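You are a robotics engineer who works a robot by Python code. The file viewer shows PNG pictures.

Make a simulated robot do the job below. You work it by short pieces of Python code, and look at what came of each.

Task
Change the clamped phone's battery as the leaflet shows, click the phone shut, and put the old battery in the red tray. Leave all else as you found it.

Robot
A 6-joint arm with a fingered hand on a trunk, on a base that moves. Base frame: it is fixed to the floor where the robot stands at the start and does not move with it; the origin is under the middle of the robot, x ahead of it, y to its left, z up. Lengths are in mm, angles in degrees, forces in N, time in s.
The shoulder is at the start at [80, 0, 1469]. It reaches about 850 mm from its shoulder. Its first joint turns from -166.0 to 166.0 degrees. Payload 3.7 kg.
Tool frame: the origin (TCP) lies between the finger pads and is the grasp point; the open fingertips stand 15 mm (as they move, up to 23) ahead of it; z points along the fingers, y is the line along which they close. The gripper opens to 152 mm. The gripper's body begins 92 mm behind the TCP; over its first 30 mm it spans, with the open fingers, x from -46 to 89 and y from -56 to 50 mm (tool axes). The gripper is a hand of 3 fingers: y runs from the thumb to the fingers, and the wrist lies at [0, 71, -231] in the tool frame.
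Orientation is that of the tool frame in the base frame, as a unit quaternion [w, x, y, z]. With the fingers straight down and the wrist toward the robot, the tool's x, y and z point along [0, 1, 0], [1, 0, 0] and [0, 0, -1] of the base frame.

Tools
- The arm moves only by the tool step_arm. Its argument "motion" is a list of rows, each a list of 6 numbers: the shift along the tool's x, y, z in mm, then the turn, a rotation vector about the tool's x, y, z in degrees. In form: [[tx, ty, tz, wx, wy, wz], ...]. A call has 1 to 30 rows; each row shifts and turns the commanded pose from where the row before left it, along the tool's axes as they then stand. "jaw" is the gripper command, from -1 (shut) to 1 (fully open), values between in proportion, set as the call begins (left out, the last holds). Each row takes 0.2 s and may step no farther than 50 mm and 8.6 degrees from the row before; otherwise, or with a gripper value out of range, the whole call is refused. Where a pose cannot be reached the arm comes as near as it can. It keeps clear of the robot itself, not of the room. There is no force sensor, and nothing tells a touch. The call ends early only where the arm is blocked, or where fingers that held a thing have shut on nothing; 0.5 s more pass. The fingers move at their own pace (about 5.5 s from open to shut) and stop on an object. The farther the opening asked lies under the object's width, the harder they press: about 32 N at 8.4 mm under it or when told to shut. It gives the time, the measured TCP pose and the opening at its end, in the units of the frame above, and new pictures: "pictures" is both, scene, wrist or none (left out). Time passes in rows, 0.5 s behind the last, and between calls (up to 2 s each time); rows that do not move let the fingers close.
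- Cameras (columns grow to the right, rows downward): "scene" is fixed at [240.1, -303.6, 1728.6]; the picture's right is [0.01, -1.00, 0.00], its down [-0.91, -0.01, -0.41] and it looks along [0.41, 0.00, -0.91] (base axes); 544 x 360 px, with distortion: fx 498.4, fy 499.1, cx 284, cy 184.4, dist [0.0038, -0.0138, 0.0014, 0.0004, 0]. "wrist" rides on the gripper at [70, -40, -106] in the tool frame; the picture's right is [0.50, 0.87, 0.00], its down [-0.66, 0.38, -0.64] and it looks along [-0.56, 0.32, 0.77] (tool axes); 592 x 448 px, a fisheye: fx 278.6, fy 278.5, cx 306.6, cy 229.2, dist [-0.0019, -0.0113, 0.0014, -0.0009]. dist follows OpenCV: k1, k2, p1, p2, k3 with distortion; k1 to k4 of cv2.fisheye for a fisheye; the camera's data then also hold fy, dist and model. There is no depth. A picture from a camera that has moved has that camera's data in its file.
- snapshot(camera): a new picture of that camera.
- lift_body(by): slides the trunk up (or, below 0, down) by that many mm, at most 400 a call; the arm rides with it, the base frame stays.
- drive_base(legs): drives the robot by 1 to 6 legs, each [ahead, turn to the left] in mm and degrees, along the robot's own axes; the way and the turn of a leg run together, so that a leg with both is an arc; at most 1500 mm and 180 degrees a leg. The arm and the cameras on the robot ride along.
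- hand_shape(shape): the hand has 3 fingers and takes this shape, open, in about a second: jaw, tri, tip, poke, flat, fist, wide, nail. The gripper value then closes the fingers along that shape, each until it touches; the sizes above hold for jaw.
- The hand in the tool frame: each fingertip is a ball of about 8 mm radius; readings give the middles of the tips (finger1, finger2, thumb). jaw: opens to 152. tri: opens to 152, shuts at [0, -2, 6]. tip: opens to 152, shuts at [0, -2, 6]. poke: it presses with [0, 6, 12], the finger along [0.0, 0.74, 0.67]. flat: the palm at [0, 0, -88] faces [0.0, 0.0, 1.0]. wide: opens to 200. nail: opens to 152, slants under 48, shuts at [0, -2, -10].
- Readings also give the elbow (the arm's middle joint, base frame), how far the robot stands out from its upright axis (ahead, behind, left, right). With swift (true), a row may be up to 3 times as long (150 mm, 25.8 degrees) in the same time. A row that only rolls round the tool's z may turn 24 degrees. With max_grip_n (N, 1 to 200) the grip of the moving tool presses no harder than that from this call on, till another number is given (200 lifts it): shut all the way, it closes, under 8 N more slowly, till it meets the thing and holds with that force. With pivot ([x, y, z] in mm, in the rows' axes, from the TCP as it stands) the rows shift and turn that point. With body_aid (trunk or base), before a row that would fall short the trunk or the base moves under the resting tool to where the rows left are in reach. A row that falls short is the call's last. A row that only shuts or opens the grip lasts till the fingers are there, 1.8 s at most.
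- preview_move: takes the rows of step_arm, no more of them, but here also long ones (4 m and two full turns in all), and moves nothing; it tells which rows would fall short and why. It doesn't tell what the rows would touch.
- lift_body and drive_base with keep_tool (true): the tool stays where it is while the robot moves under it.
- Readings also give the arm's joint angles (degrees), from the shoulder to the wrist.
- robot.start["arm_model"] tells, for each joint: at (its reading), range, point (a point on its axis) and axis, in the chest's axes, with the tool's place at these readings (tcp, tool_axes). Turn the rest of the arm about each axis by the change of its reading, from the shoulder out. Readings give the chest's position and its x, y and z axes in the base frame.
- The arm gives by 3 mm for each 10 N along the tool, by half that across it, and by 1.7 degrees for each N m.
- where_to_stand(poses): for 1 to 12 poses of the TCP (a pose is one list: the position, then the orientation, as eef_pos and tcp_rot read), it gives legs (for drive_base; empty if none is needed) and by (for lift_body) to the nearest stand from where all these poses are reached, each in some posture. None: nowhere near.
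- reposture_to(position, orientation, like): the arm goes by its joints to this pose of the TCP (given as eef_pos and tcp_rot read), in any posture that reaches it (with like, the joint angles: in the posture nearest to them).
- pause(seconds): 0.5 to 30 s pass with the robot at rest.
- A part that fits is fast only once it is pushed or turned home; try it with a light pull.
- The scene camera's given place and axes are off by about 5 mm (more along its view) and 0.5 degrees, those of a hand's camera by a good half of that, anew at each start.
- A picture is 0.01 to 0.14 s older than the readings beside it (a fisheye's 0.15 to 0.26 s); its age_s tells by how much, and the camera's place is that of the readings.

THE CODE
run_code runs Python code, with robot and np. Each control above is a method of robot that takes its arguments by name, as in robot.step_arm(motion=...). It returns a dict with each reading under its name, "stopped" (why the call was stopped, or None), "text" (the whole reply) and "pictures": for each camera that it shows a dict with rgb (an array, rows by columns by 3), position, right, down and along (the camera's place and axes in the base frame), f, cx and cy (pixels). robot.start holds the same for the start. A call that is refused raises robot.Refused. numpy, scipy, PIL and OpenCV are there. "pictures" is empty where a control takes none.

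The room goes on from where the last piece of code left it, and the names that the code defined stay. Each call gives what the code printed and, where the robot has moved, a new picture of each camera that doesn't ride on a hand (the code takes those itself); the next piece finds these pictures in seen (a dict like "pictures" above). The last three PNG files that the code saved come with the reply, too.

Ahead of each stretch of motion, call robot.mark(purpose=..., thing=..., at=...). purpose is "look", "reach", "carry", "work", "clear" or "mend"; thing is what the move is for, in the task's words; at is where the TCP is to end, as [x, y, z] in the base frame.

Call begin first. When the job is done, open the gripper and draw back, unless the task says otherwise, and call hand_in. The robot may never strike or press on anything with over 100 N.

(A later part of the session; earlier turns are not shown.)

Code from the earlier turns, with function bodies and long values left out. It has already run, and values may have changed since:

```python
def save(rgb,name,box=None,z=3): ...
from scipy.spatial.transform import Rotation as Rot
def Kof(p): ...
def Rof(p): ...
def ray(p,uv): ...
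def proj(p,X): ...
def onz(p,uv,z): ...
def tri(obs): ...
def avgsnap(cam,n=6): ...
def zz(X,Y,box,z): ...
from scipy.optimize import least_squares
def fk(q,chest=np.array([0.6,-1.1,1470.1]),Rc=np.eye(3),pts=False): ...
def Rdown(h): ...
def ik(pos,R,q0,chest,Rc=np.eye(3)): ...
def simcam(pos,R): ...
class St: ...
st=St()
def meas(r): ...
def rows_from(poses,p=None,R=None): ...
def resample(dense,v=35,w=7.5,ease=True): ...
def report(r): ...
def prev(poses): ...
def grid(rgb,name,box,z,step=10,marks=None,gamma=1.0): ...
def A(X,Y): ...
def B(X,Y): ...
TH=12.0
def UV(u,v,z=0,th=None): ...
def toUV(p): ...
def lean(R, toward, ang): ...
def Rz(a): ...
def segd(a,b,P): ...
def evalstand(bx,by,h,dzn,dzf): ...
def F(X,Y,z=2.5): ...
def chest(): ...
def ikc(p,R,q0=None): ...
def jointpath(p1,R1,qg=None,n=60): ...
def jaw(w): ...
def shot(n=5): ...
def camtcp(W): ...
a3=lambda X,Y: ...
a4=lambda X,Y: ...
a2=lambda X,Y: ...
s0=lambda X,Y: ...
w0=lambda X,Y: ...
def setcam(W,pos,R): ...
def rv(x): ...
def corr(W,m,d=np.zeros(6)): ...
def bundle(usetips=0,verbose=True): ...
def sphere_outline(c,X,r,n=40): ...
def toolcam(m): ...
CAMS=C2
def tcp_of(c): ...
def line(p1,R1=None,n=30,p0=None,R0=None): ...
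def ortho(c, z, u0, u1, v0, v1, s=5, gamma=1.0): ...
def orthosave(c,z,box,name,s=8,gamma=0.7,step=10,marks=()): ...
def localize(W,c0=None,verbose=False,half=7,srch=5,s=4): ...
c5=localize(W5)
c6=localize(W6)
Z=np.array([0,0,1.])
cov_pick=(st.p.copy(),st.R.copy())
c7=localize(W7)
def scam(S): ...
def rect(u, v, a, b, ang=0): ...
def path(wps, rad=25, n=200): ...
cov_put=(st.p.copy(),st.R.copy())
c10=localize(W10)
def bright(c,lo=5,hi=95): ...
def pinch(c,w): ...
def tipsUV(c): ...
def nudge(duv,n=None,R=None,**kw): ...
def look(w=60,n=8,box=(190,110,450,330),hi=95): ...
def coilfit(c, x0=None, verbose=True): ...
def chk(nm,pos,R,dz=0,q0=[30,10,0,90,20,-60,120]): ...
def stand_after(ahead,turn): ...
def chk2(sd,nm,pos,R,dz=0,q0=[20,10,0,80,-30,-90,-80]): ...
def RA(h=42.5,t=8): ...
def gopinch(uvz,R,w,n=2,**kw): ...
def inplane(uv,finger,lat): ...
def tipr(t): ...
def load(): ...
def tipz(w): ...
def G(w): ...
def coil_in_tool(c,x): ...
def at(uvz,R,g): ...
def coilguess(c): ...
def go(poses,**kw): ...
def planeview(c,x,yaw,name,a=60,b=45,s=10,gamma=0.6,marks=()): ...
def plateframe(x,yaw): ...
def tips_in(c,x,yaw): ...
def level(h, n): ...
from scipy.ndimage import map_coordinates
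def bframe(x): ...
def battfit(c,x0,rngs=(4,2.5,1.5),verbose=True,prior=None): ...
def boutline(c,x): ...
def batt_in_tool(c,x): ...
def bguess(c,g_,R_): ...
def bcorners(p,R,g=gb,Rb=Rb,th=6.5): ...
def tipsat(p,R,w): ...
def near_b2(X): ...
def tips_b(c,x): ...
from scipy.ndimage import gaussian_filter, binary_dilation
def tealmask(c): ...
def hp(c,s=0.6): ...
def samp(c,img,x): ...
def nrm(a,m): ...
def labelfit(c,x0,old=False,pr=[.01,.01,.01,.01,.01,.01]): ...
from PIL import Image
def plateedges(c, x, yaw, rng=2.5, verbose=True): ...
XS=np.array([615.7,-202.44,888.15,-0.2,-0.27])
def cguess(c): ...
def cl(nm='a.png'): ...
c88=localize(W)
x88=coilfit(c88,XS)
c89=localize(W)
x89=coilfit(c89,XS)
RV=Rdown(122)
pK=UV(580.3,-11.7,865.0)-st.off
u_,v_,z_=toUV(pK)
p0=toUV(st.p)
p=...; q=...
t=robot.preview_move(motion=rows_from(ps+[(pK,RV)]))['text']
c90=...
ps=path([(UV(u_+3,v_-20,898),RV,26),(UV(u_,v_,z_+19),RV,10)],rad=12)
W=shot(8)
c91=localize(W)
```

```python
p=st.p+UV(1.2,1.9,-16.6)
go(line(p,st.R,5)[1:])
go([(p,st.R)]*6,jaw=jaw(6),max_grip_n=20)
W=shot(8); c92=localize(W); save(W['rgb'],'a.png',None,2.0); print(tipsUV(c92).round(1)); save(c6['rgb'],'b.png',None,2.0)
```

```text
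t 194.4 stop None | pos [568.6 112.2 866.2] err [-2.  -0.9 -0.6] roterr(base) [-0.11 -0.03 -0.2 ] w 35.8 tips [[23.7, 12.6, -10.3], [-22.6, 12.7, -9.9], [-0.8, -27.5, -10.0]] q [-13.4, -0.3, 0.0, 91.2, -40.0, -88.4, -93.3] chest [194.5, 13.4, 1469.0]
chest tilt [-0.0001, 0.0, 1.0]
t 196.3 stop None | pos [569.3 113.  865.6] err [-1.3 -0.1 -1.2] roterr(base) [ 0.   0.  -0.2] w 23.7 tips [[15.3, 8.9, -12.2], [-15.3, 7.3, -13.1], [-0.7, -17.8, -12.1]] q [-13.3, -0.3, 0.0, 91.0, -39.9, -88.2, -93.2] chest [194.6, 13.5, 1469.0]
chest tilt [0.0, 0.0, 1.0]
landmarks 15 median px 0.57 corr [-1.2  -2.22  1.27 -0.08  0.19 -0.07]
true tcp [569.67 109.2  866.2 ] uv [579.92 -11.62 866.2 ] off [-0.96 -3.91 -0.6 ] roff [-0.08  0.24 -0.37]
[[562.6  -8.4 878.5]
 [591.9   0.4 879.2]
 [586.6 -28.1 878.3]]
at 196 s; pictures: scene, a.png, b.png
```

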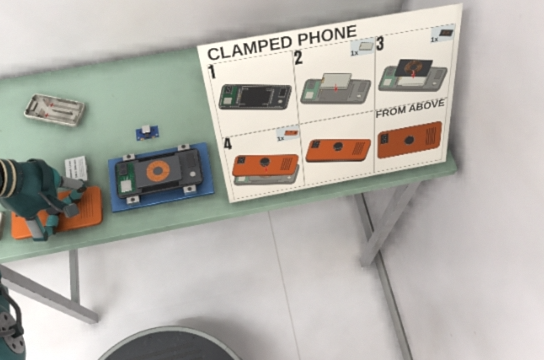

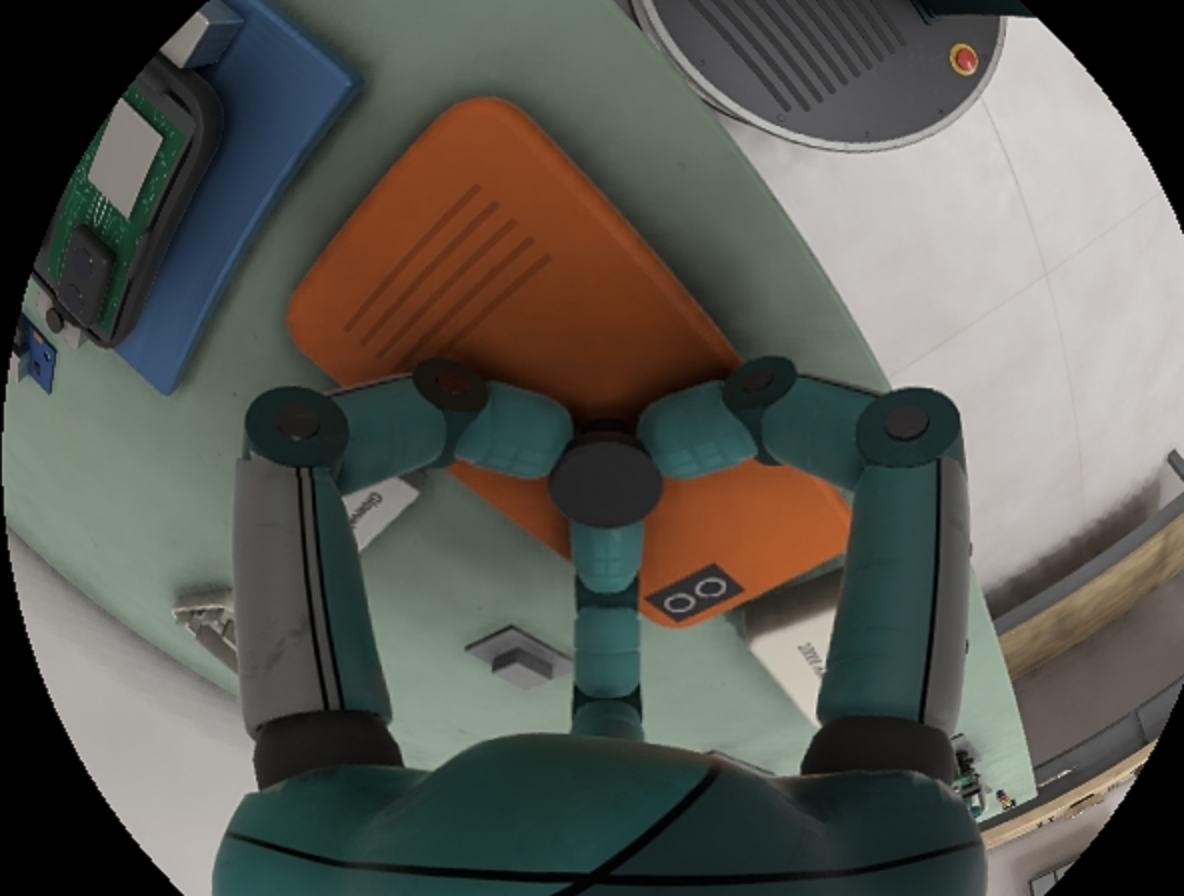

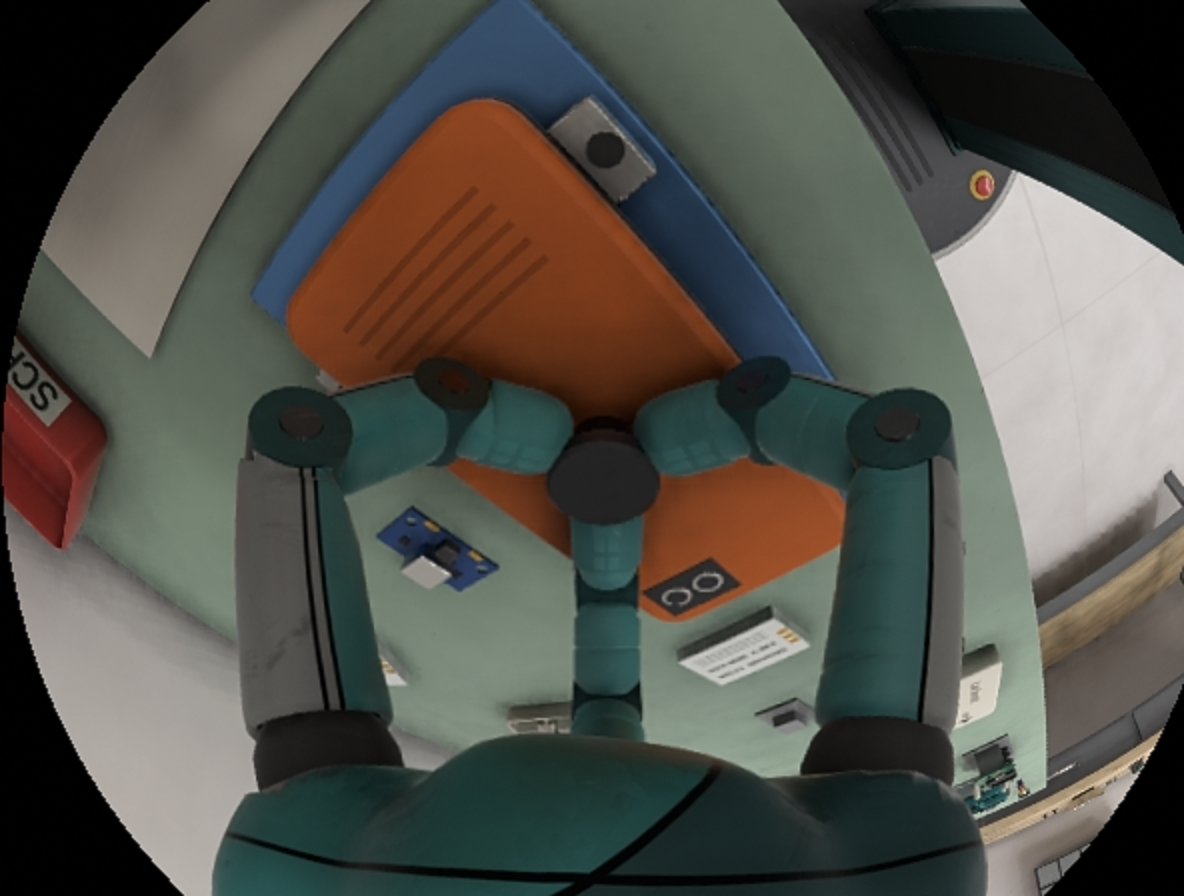

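```python
CO=UV(615.2,-202.9,887.0)
def cmove(X,d): return (np.atleast_2d(X)-CO)@(Rz(TH)@rv(d[3:])@Rz(TH).T).T+CO+UV(*d[:3])
def orange(c): im=c['rgb'].astype(float); return gaussian_filter(im[...,0]-im[...,1],0.5)
def edgepx(c,I,tm,X,N,rng=3):
    d=np.linspace(-rng,rng,41); px=proj(c,X+N*d[:,None]); co=[px[:,1],px[:,0]]
    if map_coordinates(tm,co,order=1).max()>0: return None
    v=map_coordinates(I,co,order=1)
    if v[:4].mean()<35 or v[-4:].mean()>12: return None
    th=(v[:6].mean()+v[-4:].mean())/2; k=40-np.argmax(v[::-1]>th)
    if k>=40: return None
    f=(v[k]-th)/(v[k]-v[k+1]); return px[k]*(1-f)+px[k+1]*f
def fingermask(c):
    im=c['rgb'].astype(float); t=((im[...,1]-im[...,0])/(im[...,1]+10)>0.27)&(abs(im[...,2]-im[...,1])<0.15*im[...,1]+3); return binary_dilation(t,iterations=4)*1.
cref=c6; I0=orange(cref); tm0=fingermask(cref); CE=[]
cands=[((577.5,v,884),(-1,0)) for v in np.arange(-270,-135,4.)]+[((652.5,v,890.5),(1,0)) for v in np.arange(-270,-135,4.)]+[((u,-281.5,888),(0,-1)) for u in np.arange(588,643,3.)]+[((u,-124.5,890.5),(0,1)) for u in np.arange(588,643,3.)]
for X,n in cands:
    N=UV(n[0],n[1],0); e=edgepx(cref,I0,tm0,UV(*X),N,4)
    if e is not None:
        X1=onz(cref,e,X[2]); e=edgepx(cref,I0,tm0,X1,N,3)
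        if e is not None: CE.append((onz(cref,e,X[2]),N))
print(len(CE))
PG=[]
for (u0,u1,v0,v1) in ((590,640,-266,-236),(621,648,-149,-130)):
    U_,V_=np.meshgrid(np.arange(u0,u1,.35),np.arange(v0,v1,.35)); X=UV(U_.ravel(),V_.ravel(),0*U_.ravel()+891.5).T; PG.append((X,U_.shape))
def lum(c): return gaussian_filter(np.log(c['rgb'].astype(float)[...,0]+8),0.6)
def s2(c,I,X,sh): px=proj(c,X); return map_coordinates(I,[px[:,1],px[:,0]],order=1).reshape(sh)
dk=lambda c: np.maximum(fingermask(c),binary_dilation((c['rgb'][...,0]<45)&(np.arange(448)[:,None]<230),iterations=4))
PT=[(s2(cref,lum(cref),X,sh),s2(cref,dk(cref),X,sh)<.01) for X,sh in PG]
def coverfit(c,d0,verbose=True):
    d=np.array(d0,float); I=orange(c); tm=fingermask(c); Lm=lum(c); dm=dk(c)
    for rng,sg in ((5,3),(3,1.2),(3,0.01)):
        Rm=Rz(TH)@rv(d[3:])@Rz(TH).T; ob=[]
        for X,N in CE:
            X1=cmove(X,d)[0]; e=edgepx(c,I,tm,X1,Rm@N,rng)
            if e is None: continue
            tg=np.cross(Z,Rm@N); a=proj(c,np.array([X1-tg,X1+tg])); t=a[1]-a[0]; t/=np.linalg.norm(t); ob.append((X,e,[-t[1],t[0]]))
        Xs,es,ns=[np.array([o[k] for o in ob]) for k in range(3)]
        ms=[m&(s2(c,dm,cmove(X,d),sh)<.01) for (X,sh),(T,m) in zip(PG,PT)]
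        Ts=[nrm(gaussian_filter(T,sg),m) for (T,_),m in zip(PT,ms)]; Ts=[T/T[m].std() for T,m in zip(Ts,ms)]
        def res(x):
            e=((proj(c,cmove(Xs,x))-es)*ns).sum(1); r=[2*e/np.sqrt(1+abs(e)/0.5)]
            for (X,sh),T,m in zip(PG,Ts,ms):
                a=nrm(gaussian_filter(s2(c,Lm,cmove(X,x),sh),sg),m); r.append((a/a[m].std()-T)[m]*0.25)
            return np.concatenate(r)
        s=least_squares(lambda x: res(d+x-1),np.ones(6),diff_step=0.02); d=d+s.x-1
    if verbose: print('cover du,dv,dz,tilt,yaw',d.round(2),'edges',len(ob),'med px',np.median(abs(((proj(c,cmove(Xs,d))-es)*ns).sum(1))).round(2))
    return d
for nm,c in (('W4',CAMS['W4']),('c5',c5),('c6',c6)): print(nm,end=' '); coverfit(c,np.zeros(6))
print('c7',end=' '); coverfit(c7,[0.3,-1.4,28.8,0,0,0])
print('c91',end=' '); d91=coverfit(c91,[-33.6,191.4,-24.3,0,0,0])
print('c92',end=' '); d92=coverfit(c92,[-34.2,191.4,-22,0,0,0])
def cov_in_tool(c,d): return c['Rt'].T@(CO+UV(*d[:3])-c['tcp']),c['Rt'].T@Rz(TH)@rv(d[3:])
gV,RVp=cov_in_tool(c92,d92); print(gV,cov_in_tool(c6,np.zeros(6))[0])
```

```text
69
W4 cover du,dv,dz,tilt,yaw [ 0.1   0.11 -0.24 -0.07 -0.58 -0.11] edges 56 med px 0.1
c5 cover du,dv,dz,tilt,yaw [ 0.13  0.03 -0.19  0.03 -0.04 -0.03] edges 68 med px 0.05
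c6 cover du,dv,dz,tilt,yaw [-0.   -0.    0.   -0.    0.01 -0.  ] edges 69 med px 0.0
c7 cover du,dv,dz,tilt,yaw [ 1.62 -1.84 29.2  -0.12  1.26  1.11] edges 68 med px 0.12
c91 cover du,dv,dz,tilt,yaw [-35.07 189.92 -23.49   0.03  -0.18   0.56] edges 65 med px 0.08
c92 cover du,dv,dz,tilt,yaw [-34.97 191.41 -21.17   0.72  -0.48  -0.32] edges 69 med px 0.07
[-0.33  0.02  0.37] [-0.96 -0.34  1.94]
at 196 s; pictures: none, as the robot has not moved
```

```python
RW=Rz(TH)@RVp.T; print(np.degrees(Rot.from_matrix(RW@Rdown(122).T).as_rotvec()).round(2))
st.off=np.array([-0.5,-1.2,-0.6]); pW=CO-RW@gV-st.off; u_,v_,z_=toUV(pW); print(u_,v_,z_)
p0=toUV(st.p)
ps=path([(UV(p0[0],p0[1]-3,904),st.R,10),(UV(592,-75,z_+22),RW,24),(UV(u_,v_+4,z_+21),RW,24),(pW+Z*9,RW,6)],rad=14)
for p,R in ps: print(toUV(p).round(),end='')
t=robot.preview_move(motion=rows_from(ps+[(pW,RW)]))['text']; print(t)
def vguess(c):
    return np.r_[toUV(c['tcp']+c['Rt']@gV-CO),np.degrees(Rot.from_matrix(Rz(TH).T@c['Rt']@RVp).as_rotvec())]
def vl(nm='a.png'):
    W=shot(8); c=localize(W); save((255*(W['rgb']/255.)**0.7).astype(np.uint8),nm,None,2.2); return c,coverfit(c,vguess(c))
if t.startswith('every'):
    robot.mark(purpose='carry',thing='phone cover',at=pW.round(1).tolist())
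    go(ps); c93,d93=vl()
```

```text
[-0.89  0.56 -0.04]
615.6359322505226 -201.95645707186577 887.9766985378852
[582.  -8. 872.][582.  -9. 882.][582. -10. 892.][583. -18. 904.][586. -41. 907.][590. -64. 909.][594. -88. 910.][ 599. -111.  910.][ 603. -135.  909.][ 608. -158.  909.][ 612. -182.  909.][ 615. -198.  906.][ 616. -201.  900.][ 616. -202.  897.]every row is in reach
fingertips at the last pose, as now bent (base frame): [[626.0, -70.0, 899.0], [652.0, -55.0, 899.0], [653.0, -85.0, 899.0]]
t 199.6 stop None | pos [643.4 -70.7 895.9] err [-0.8 -1.2 -1.1] roterr(base) [ 0.23  0.09 -0.27] w 23.5 tips [[15.3, 8.9, -12.2], [-14.8, 8.4, -11.8], [-0.7, -17.8, -12.1]] q [21.8, 6.8, 0.0, 88.9, -32.6, -71.5, -125.3] chest [194.8, 13.4, 1469.0]
chest tilt [0.0001, -0.0001, 1.0]
landmarks 27 median px 0.17 corr [ 1.17 -1.09  1.35 -0.06  0.26  0.11]
true tcp [644.37 -73.05 896.49] uv [ 615.1  -205.42  896.49] off [ 0.19 -3.5  -0.49] roff [ 0.11  0.35 -0.16]
cover du,dv,dz,tilt,yaw [ 0.04 -2.43  9.09 -0.18  0.42 -0.23] edges 69 med px 0.05
at 200 s; pictures: scene, a.png
```

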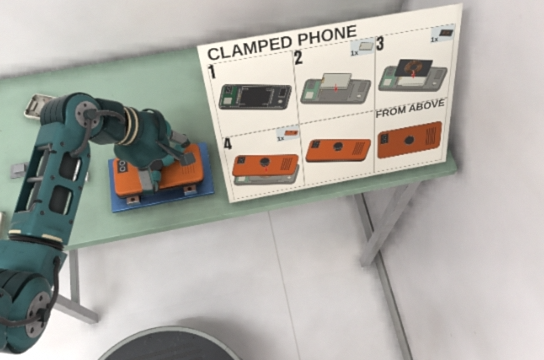

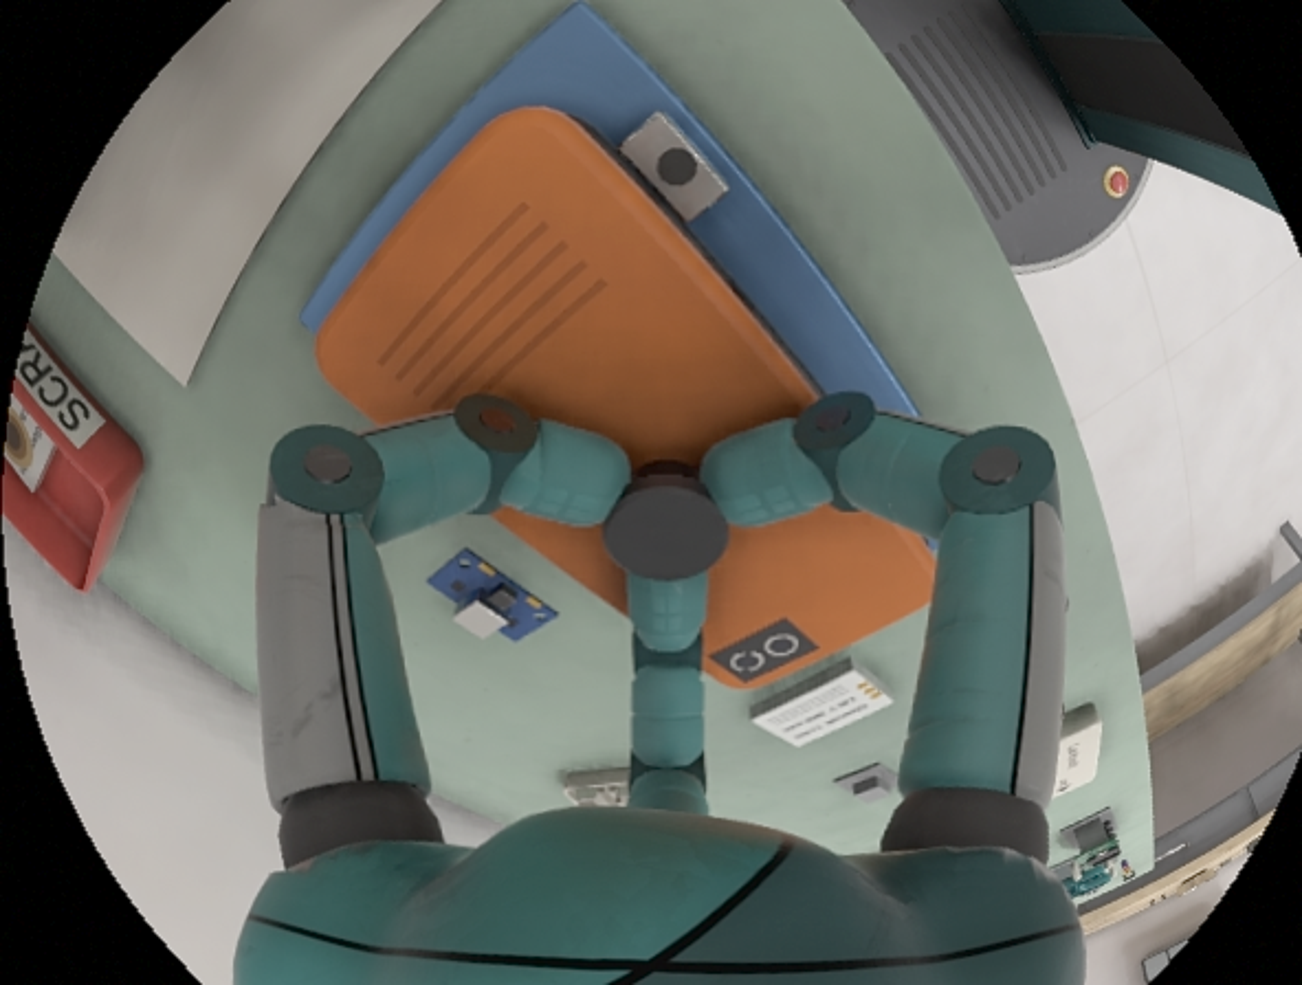

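```python
gV,RVp=cov_in_tool(c93,d93)
R=Rz(TH)@rv([0.15,-0.3,0.2])@Rz(TH).T@st.R
nudge((0.0,1.9,-3.5),n=2,R=R)
c94,d94=vl()
```

```text
t 200.5 stop None | pos [643.1 -69.1 891.8] err [-0.7 -1.4 -1.7] roterr(base) [ 0.02  0.35 -0.47] w 23.2 tips [[15.3, 8.9, -12.2], [-14.8, 8.4, -11.8], [-0.7, -17.8, -12.1]] q [21.4, 6.8, 0.0, 88.1, -33.0, -70.9, -124.5] chest [194.7, 13.5, 1469.0]
chest tilt [0.0, 0.0, 1.0]
landmarks 27 median px 0.21 corr [ 0.08 -2.63  2.4  -0.15  0.38  0.05]
true tcp [644.03 -71.16 892.98] uv [ 615.16 -203.5   892.98] off [ 0.25 -3.47 -0.5 ] roff [-0.18  0.7  -0.36]
cover du,dv,dz,tilt,yaw [ 0.08 -0.54  5.52 -0.32  0.6  -0.24] edges 69 med px 0.05
at 200 s; pictures: scene, a.png
```

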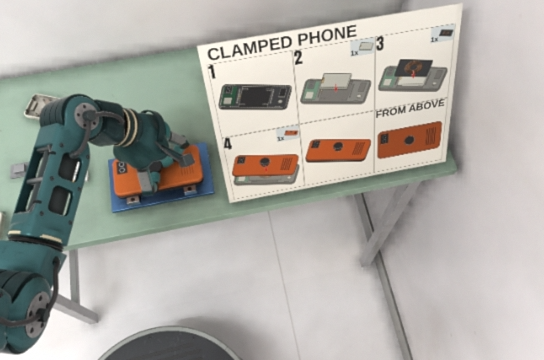

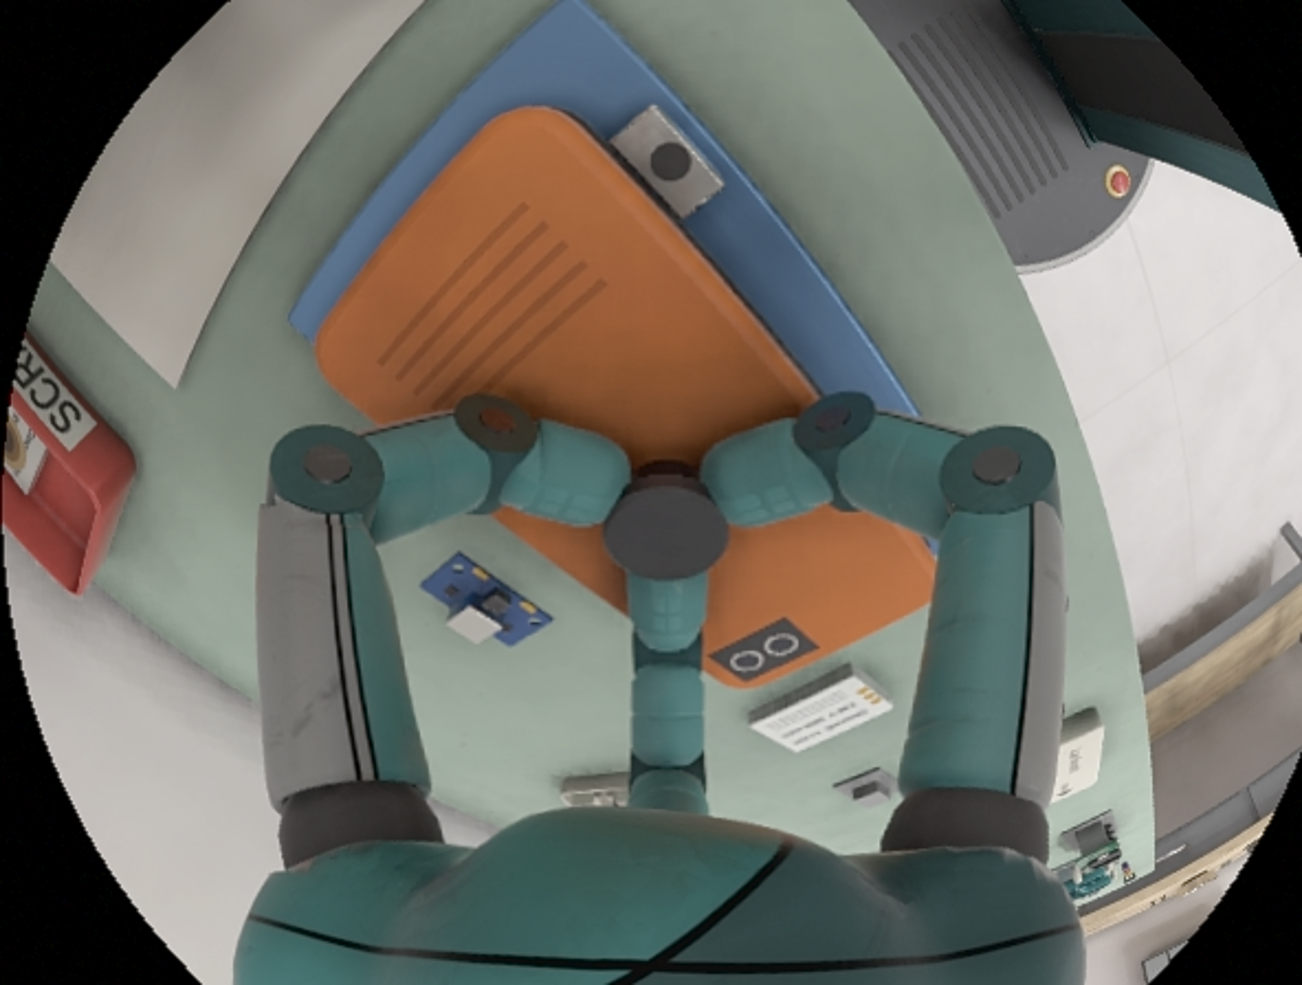

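```python
R=Rz(TH)@rv([0.1,-0.1,0.15])@Rz(TH).T@st.R
nudge((0.0,0.5,-5.5),n=3,R=R)
c95,d95=vl()
```

```text
t 201.6 stop None | pos [643.1 -68.8 886.8] err [-0.6 -1.6 -1.2] roterr(base) [-0.13 -0.29 -0.03] w 23.7 tips [[15.3, 8.9, -12.2], [-14.6, 7.6, -13.8], [-0.7, -17.8, -12.1]] q [21.6, 6.3, 0.0, 87.7, -32.9, -69.4, -124.1] chest [194.6, 13.5, 1469.0]
chest tilt [-0.0001, 0.0, 1.0]
landmarks 25 median px 0.17 corr [ 0.97 -1.71  0.77 -0.09  0.35  0.12]
true tcp [643.56 -71.02 888.14] uv [ 614.73 -203.27  888.14] off [-0.11 -3.82  0.17] roff [-0.23  0.15 -0.08]
cover du,dv,dz,tilt,yaw [-0.27 -0.28  0.78 -0.22 -0.05  0.09] edges 69 med px 0.05
at 202 s; pictures: scene, a.png
```

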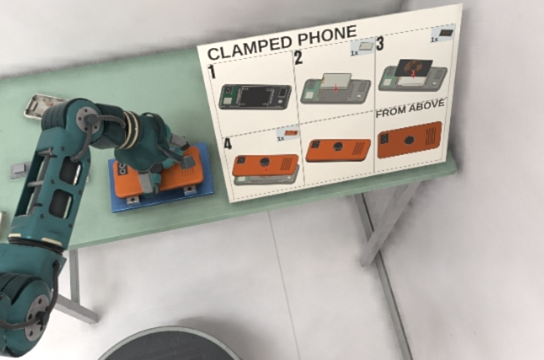

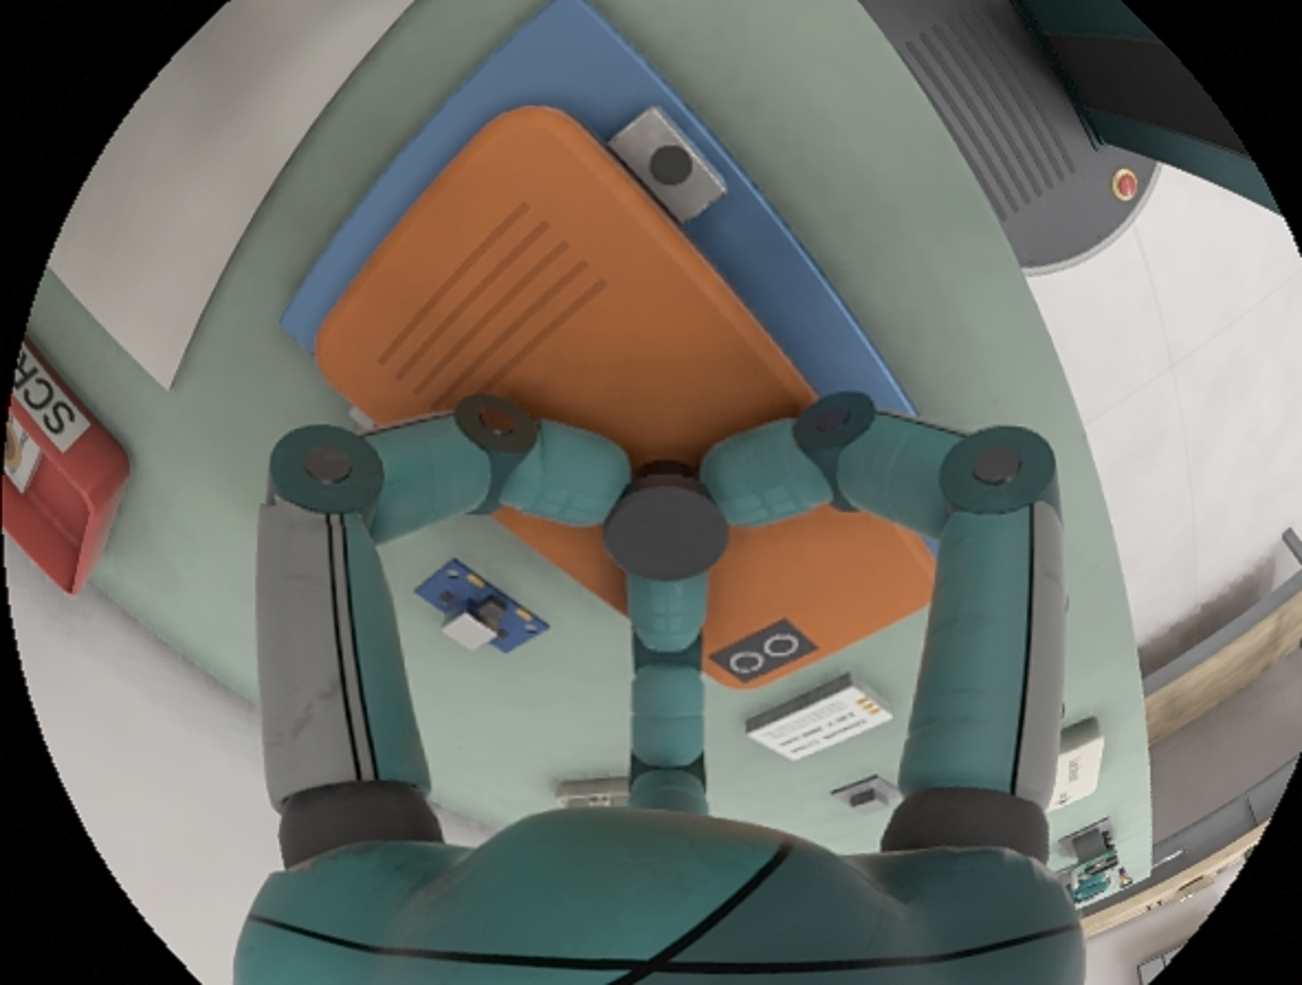

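```python
pRest=st.p.copy()
robot.mark(purpose='work',thing='phone cover',at=(st.p-Z*3).round(1).tolist())
nudge((0.1,0.1,-9.0),n=4)
c96,d96=vl()
```

```text
t 202.8 stop None | pos [643.6 -67.7 885.3] err [-0.1 -0.6  6.3] roterr(base) [-0.25 -0.69 -0.03] w 25.0 tips [[14.7, 8.4, -13.8], [-14.3, 8.7, -14.3], [-0.9, -17.8, -12.9]] q [21.6, 6.5, 0.0, 86.8, -33.1, -68.5, -123.5] chest [190.9, 14.6, 1469.1]
chest tilt [-0.0023, 0.0005, 1.0]
landmarks 25 median px 0.18 corr [ 0.05 -2.52  2.19 -0.14  0.31  0.12]
true tcp [643.93 -70.7  886.85] uv [ 615.16 -203.04  886.85] off [ 0.18 -3.62  7.88] roff [-0.33 -0.18 -0.06]
cover du,dv,dz,tilt,yaw [0.09 0.02 0.05 0.   0.09 0.07] edges 69 med px 0.04
at 203 s; pictures: scene, a.png
```

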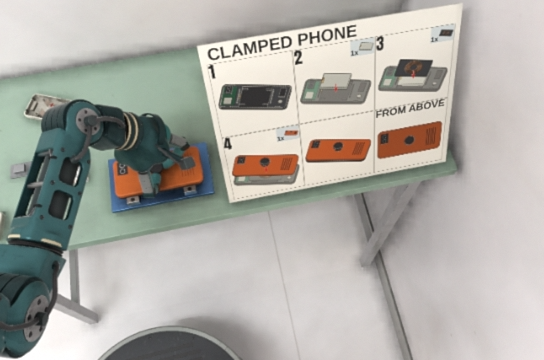

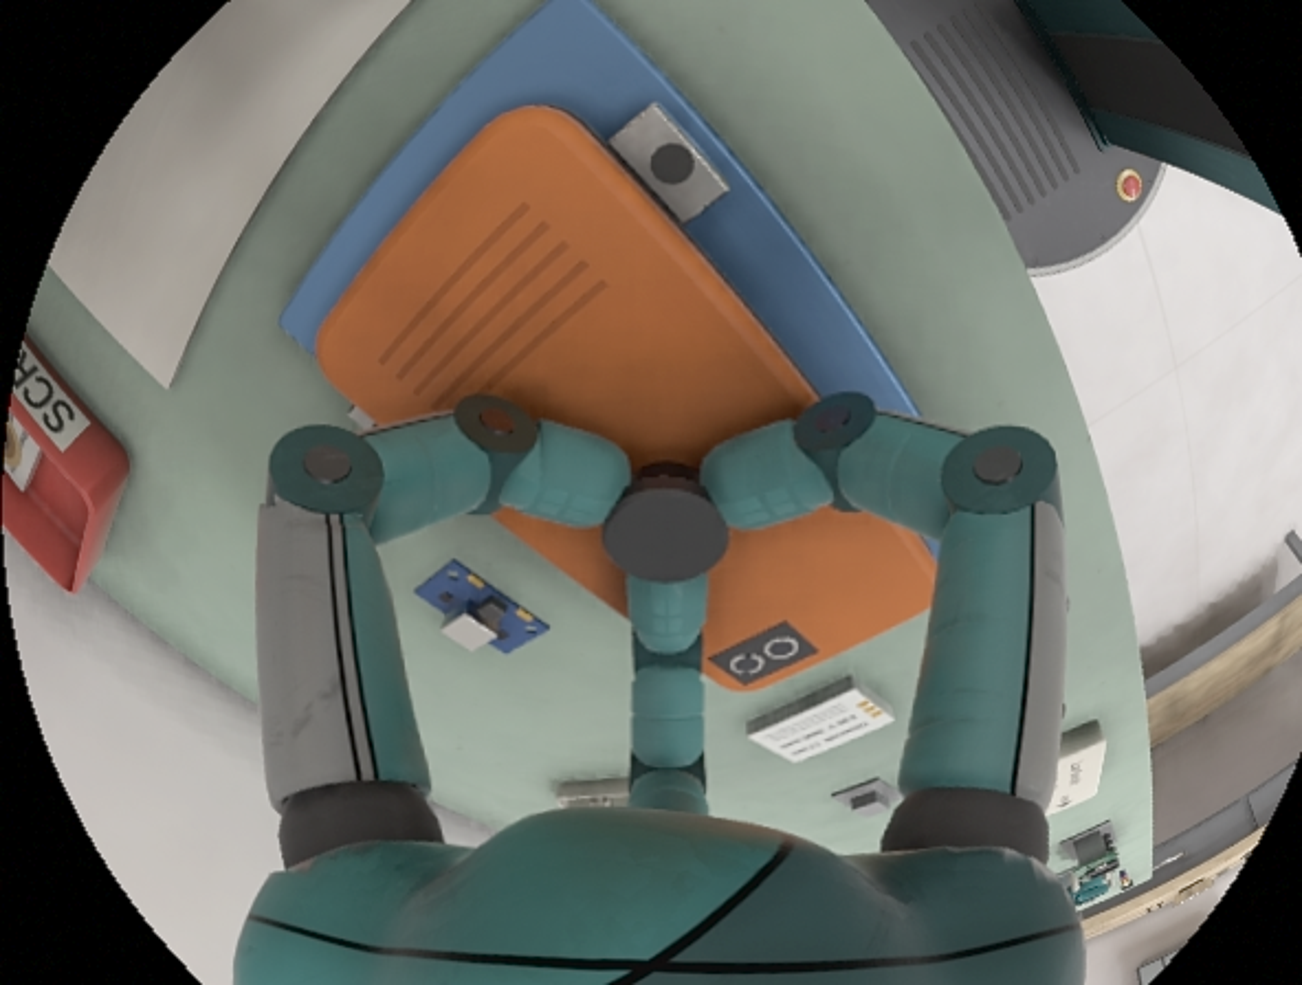

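```python
print(st.p[2])
p=st.p.copy(); go([(np.r_[p[:2],z],st.R) for z in (883.5,887,889,890.2)])
c97,d97=vl()
```

```text
878.9766985378852
t 203.7 stop None | pos [644.  -68.2 887. ] err [ 0.3 -1.1 -3.2] roterr(base) [-0.12  0.07 -0.15] w 23.8 tips [[14.9, 8.7, -13.0], [-14.2, 7.9, -13.5], [-0.1, -17.4, -12.3]] q [21.5, 6.2, 0.0, 87.8, -33.0, -69.6, -124.1] chest [197.1, 12.2, 1469.2]
chest tilt [0.0012, -0.0004, 1.0]
landmarks 25 median px 0.16 corr [ 0.57 -2.45  1.51 -0.1   0.36  0.11]
true tcp [643.81 -70.68 887.12] uv [ 615.05 -202.99  887.12] off [ 0.06 -3.6  -3.08] roff [-0.24  0.38 -0.06]
cover du,dv,dz,tilt,yaw [0.07 0.   0.12 0.01 0.1  0.06] edges 69 med px 0.06
at 204 s; pictures: scene, a.png
```

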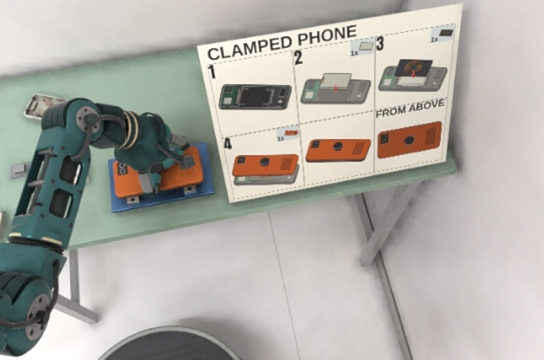

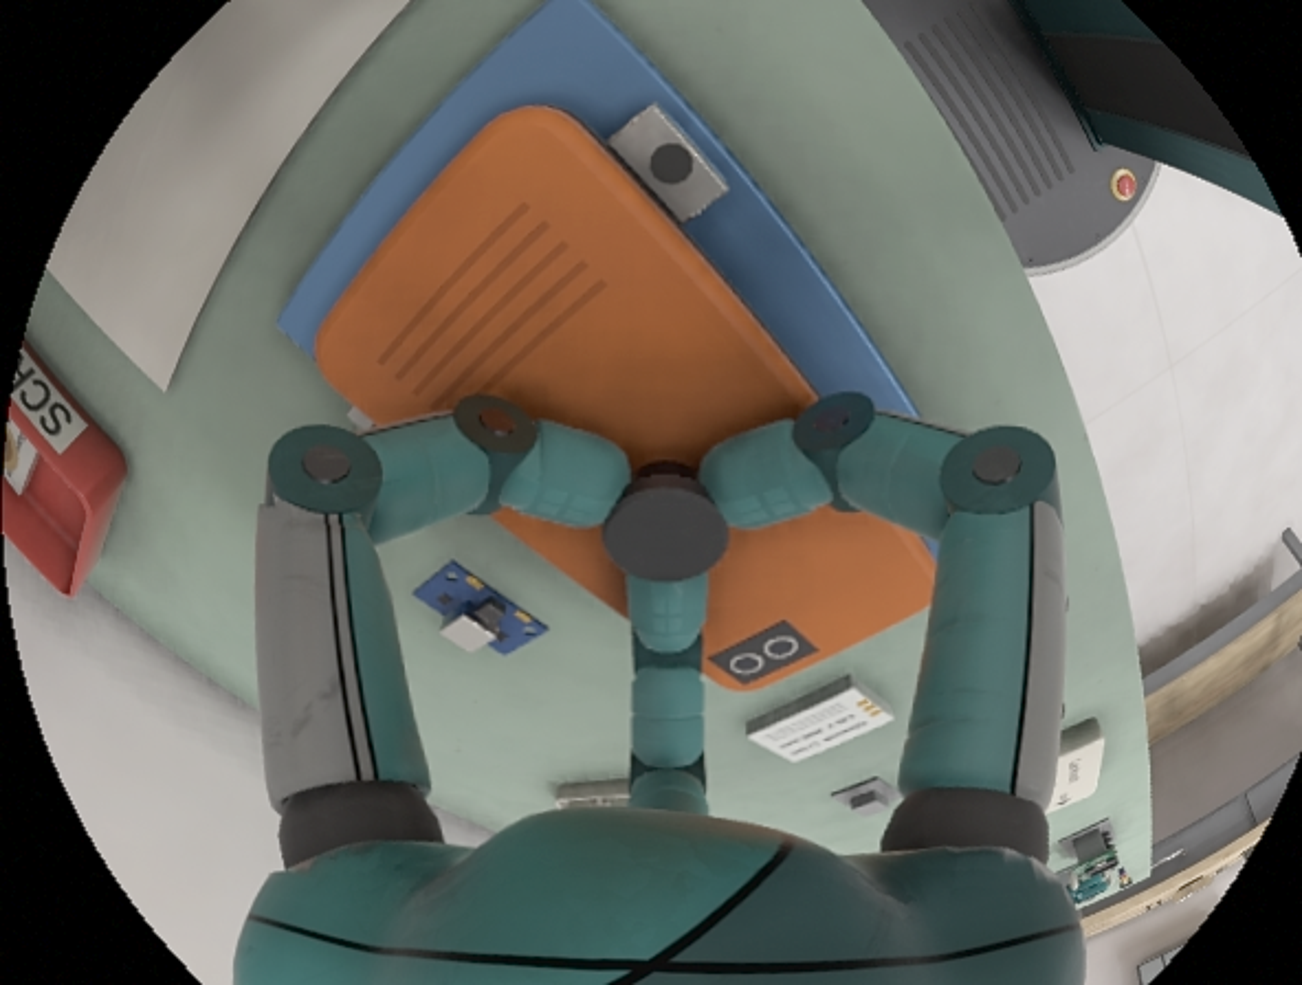

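```python
pE=UV(590,-110,1000)
robot.mark(purpose='clear',thing='phone cover',at=pE.round(1).tolist())
p=st.p.copy(); r=go([(p,st.R)]*3,jaw=jaw(44))
rad=[np.hypot(t[0],t[1]) for t in r['fingertips']]; print(rad)
if min(rad)>25:
    p0=toUV(st.p)
    ps=path([(UV(p0[0],p0[1],935),st.R,12),(pE,RV,26)],rad=20)
    prev(ps); go(ps,jaw=jaw(90),max_grip_n=200)
W=shot(10); c98=localize(W); save((255*(W['rgb']/255.)**0.8).astype(np.uint8),'a.png',None,2.2); coverfit(c98,np.zeros(6))
```

```text
t 205.2 stop None | pos [643.7 -68.5 890.9] err [-0.  -1.4  0.7] roterr(base) [-0.12  0.07 -0.15] w 43.4 tips [[25.7, 14.4, -9.2], [-25.4, 15.3, -9.9], [0.0, -29.9, -9.9]] q [21.5, 6.4, 0.0, 88.1, -32.8, -70.0, -124.5] chest [194.6, 13.8, 1469.1]
chest tilt [-0.0001, 0.0, 1.0]
[np.float64(29.45929394944828), np.float64(29.652150006365474), np.float64(29.9)]
every row is in reach
fingertips at the last pose, as now bent (base frame): [[569.0, 14.0, 1009.0], [614.0, 41.0, 1009.0], [615.0, -11.0, 1009.0]]
t 207.5 stop None | pos [ 600.1   15.9 1001.8] err [0.1 0.8 1.8] roterr(base) [ 0.06 -0.22 -0.31] w 90.3 tips [[46.2, 27.1, 6.4], [-46.3, 27.1, 6.2], [0.0, -53.3, 6.0]] q [6.5, 2.4, 0.0, 118.0, -36.7, -99.4, -126.4] chest [194.8, 14.0, 1469.1]
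chest tilt [0.0001, 0.0001, 1.0]
landmarks 23 median px 0.17 corr [-0.44 -0.72 -0.53 -0.42  0.04  0.54]
true tcp [599.58  14.15 999.78] uv [ 589.42 -110.82  999.78] off [-0.4  -0.92 -0.22] roff [-0.36 -0.11  0.18]
cover du,dv,dz,tilt,yaw [-0.06  0.58 -0.15 -0.32 -0.12 -0.09] edges 67 med px 0.11
at 207 s; pictures: scene, a.png
```

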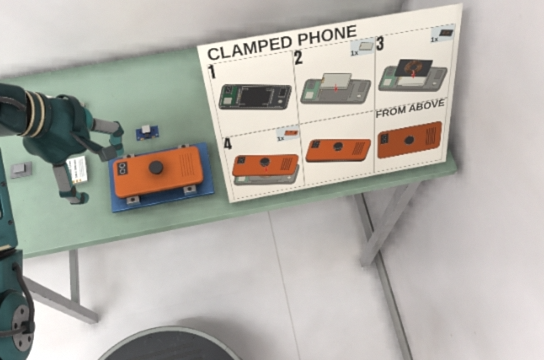

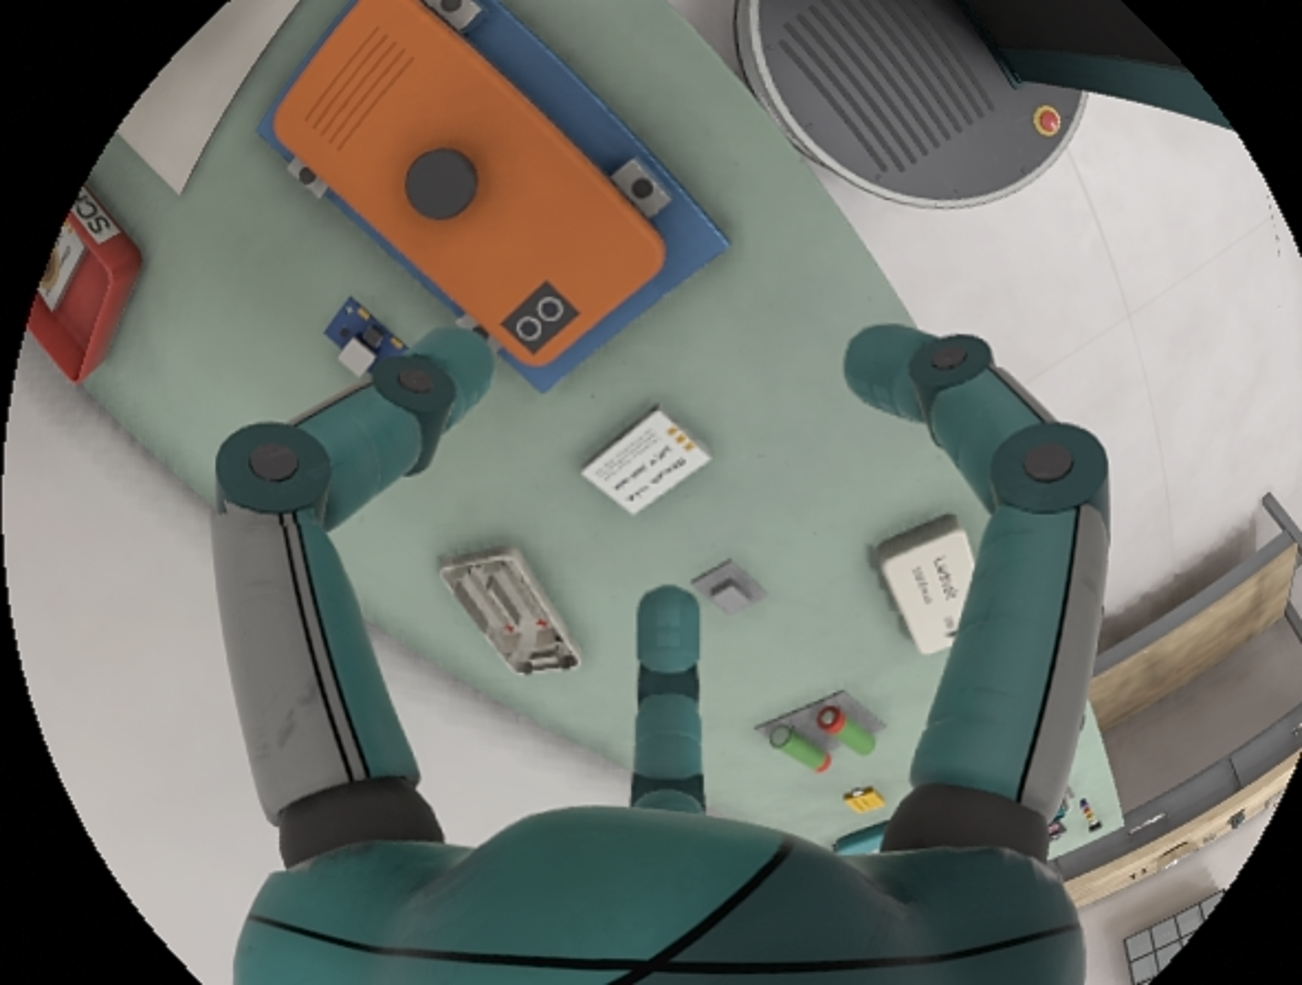

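```python
S9=avgsnap('scene',10)
a=np.concatenate([CAMS['S']['rgb'][:260],S9['rgb'][:260]],0); save(a,'a.png',None,2.4)
o1=ortho(CAMS['W4'],866,520,910,-480,100,2); o2=ortho(c98,866,520,910,-480,100,2)
Image.fromarray(np.clip(np.concatenate([o1,o2],0),0,255).astype(np.uint8)).save('b.png')
```

```text
at 207 s; pictures: a.png, b.png
```

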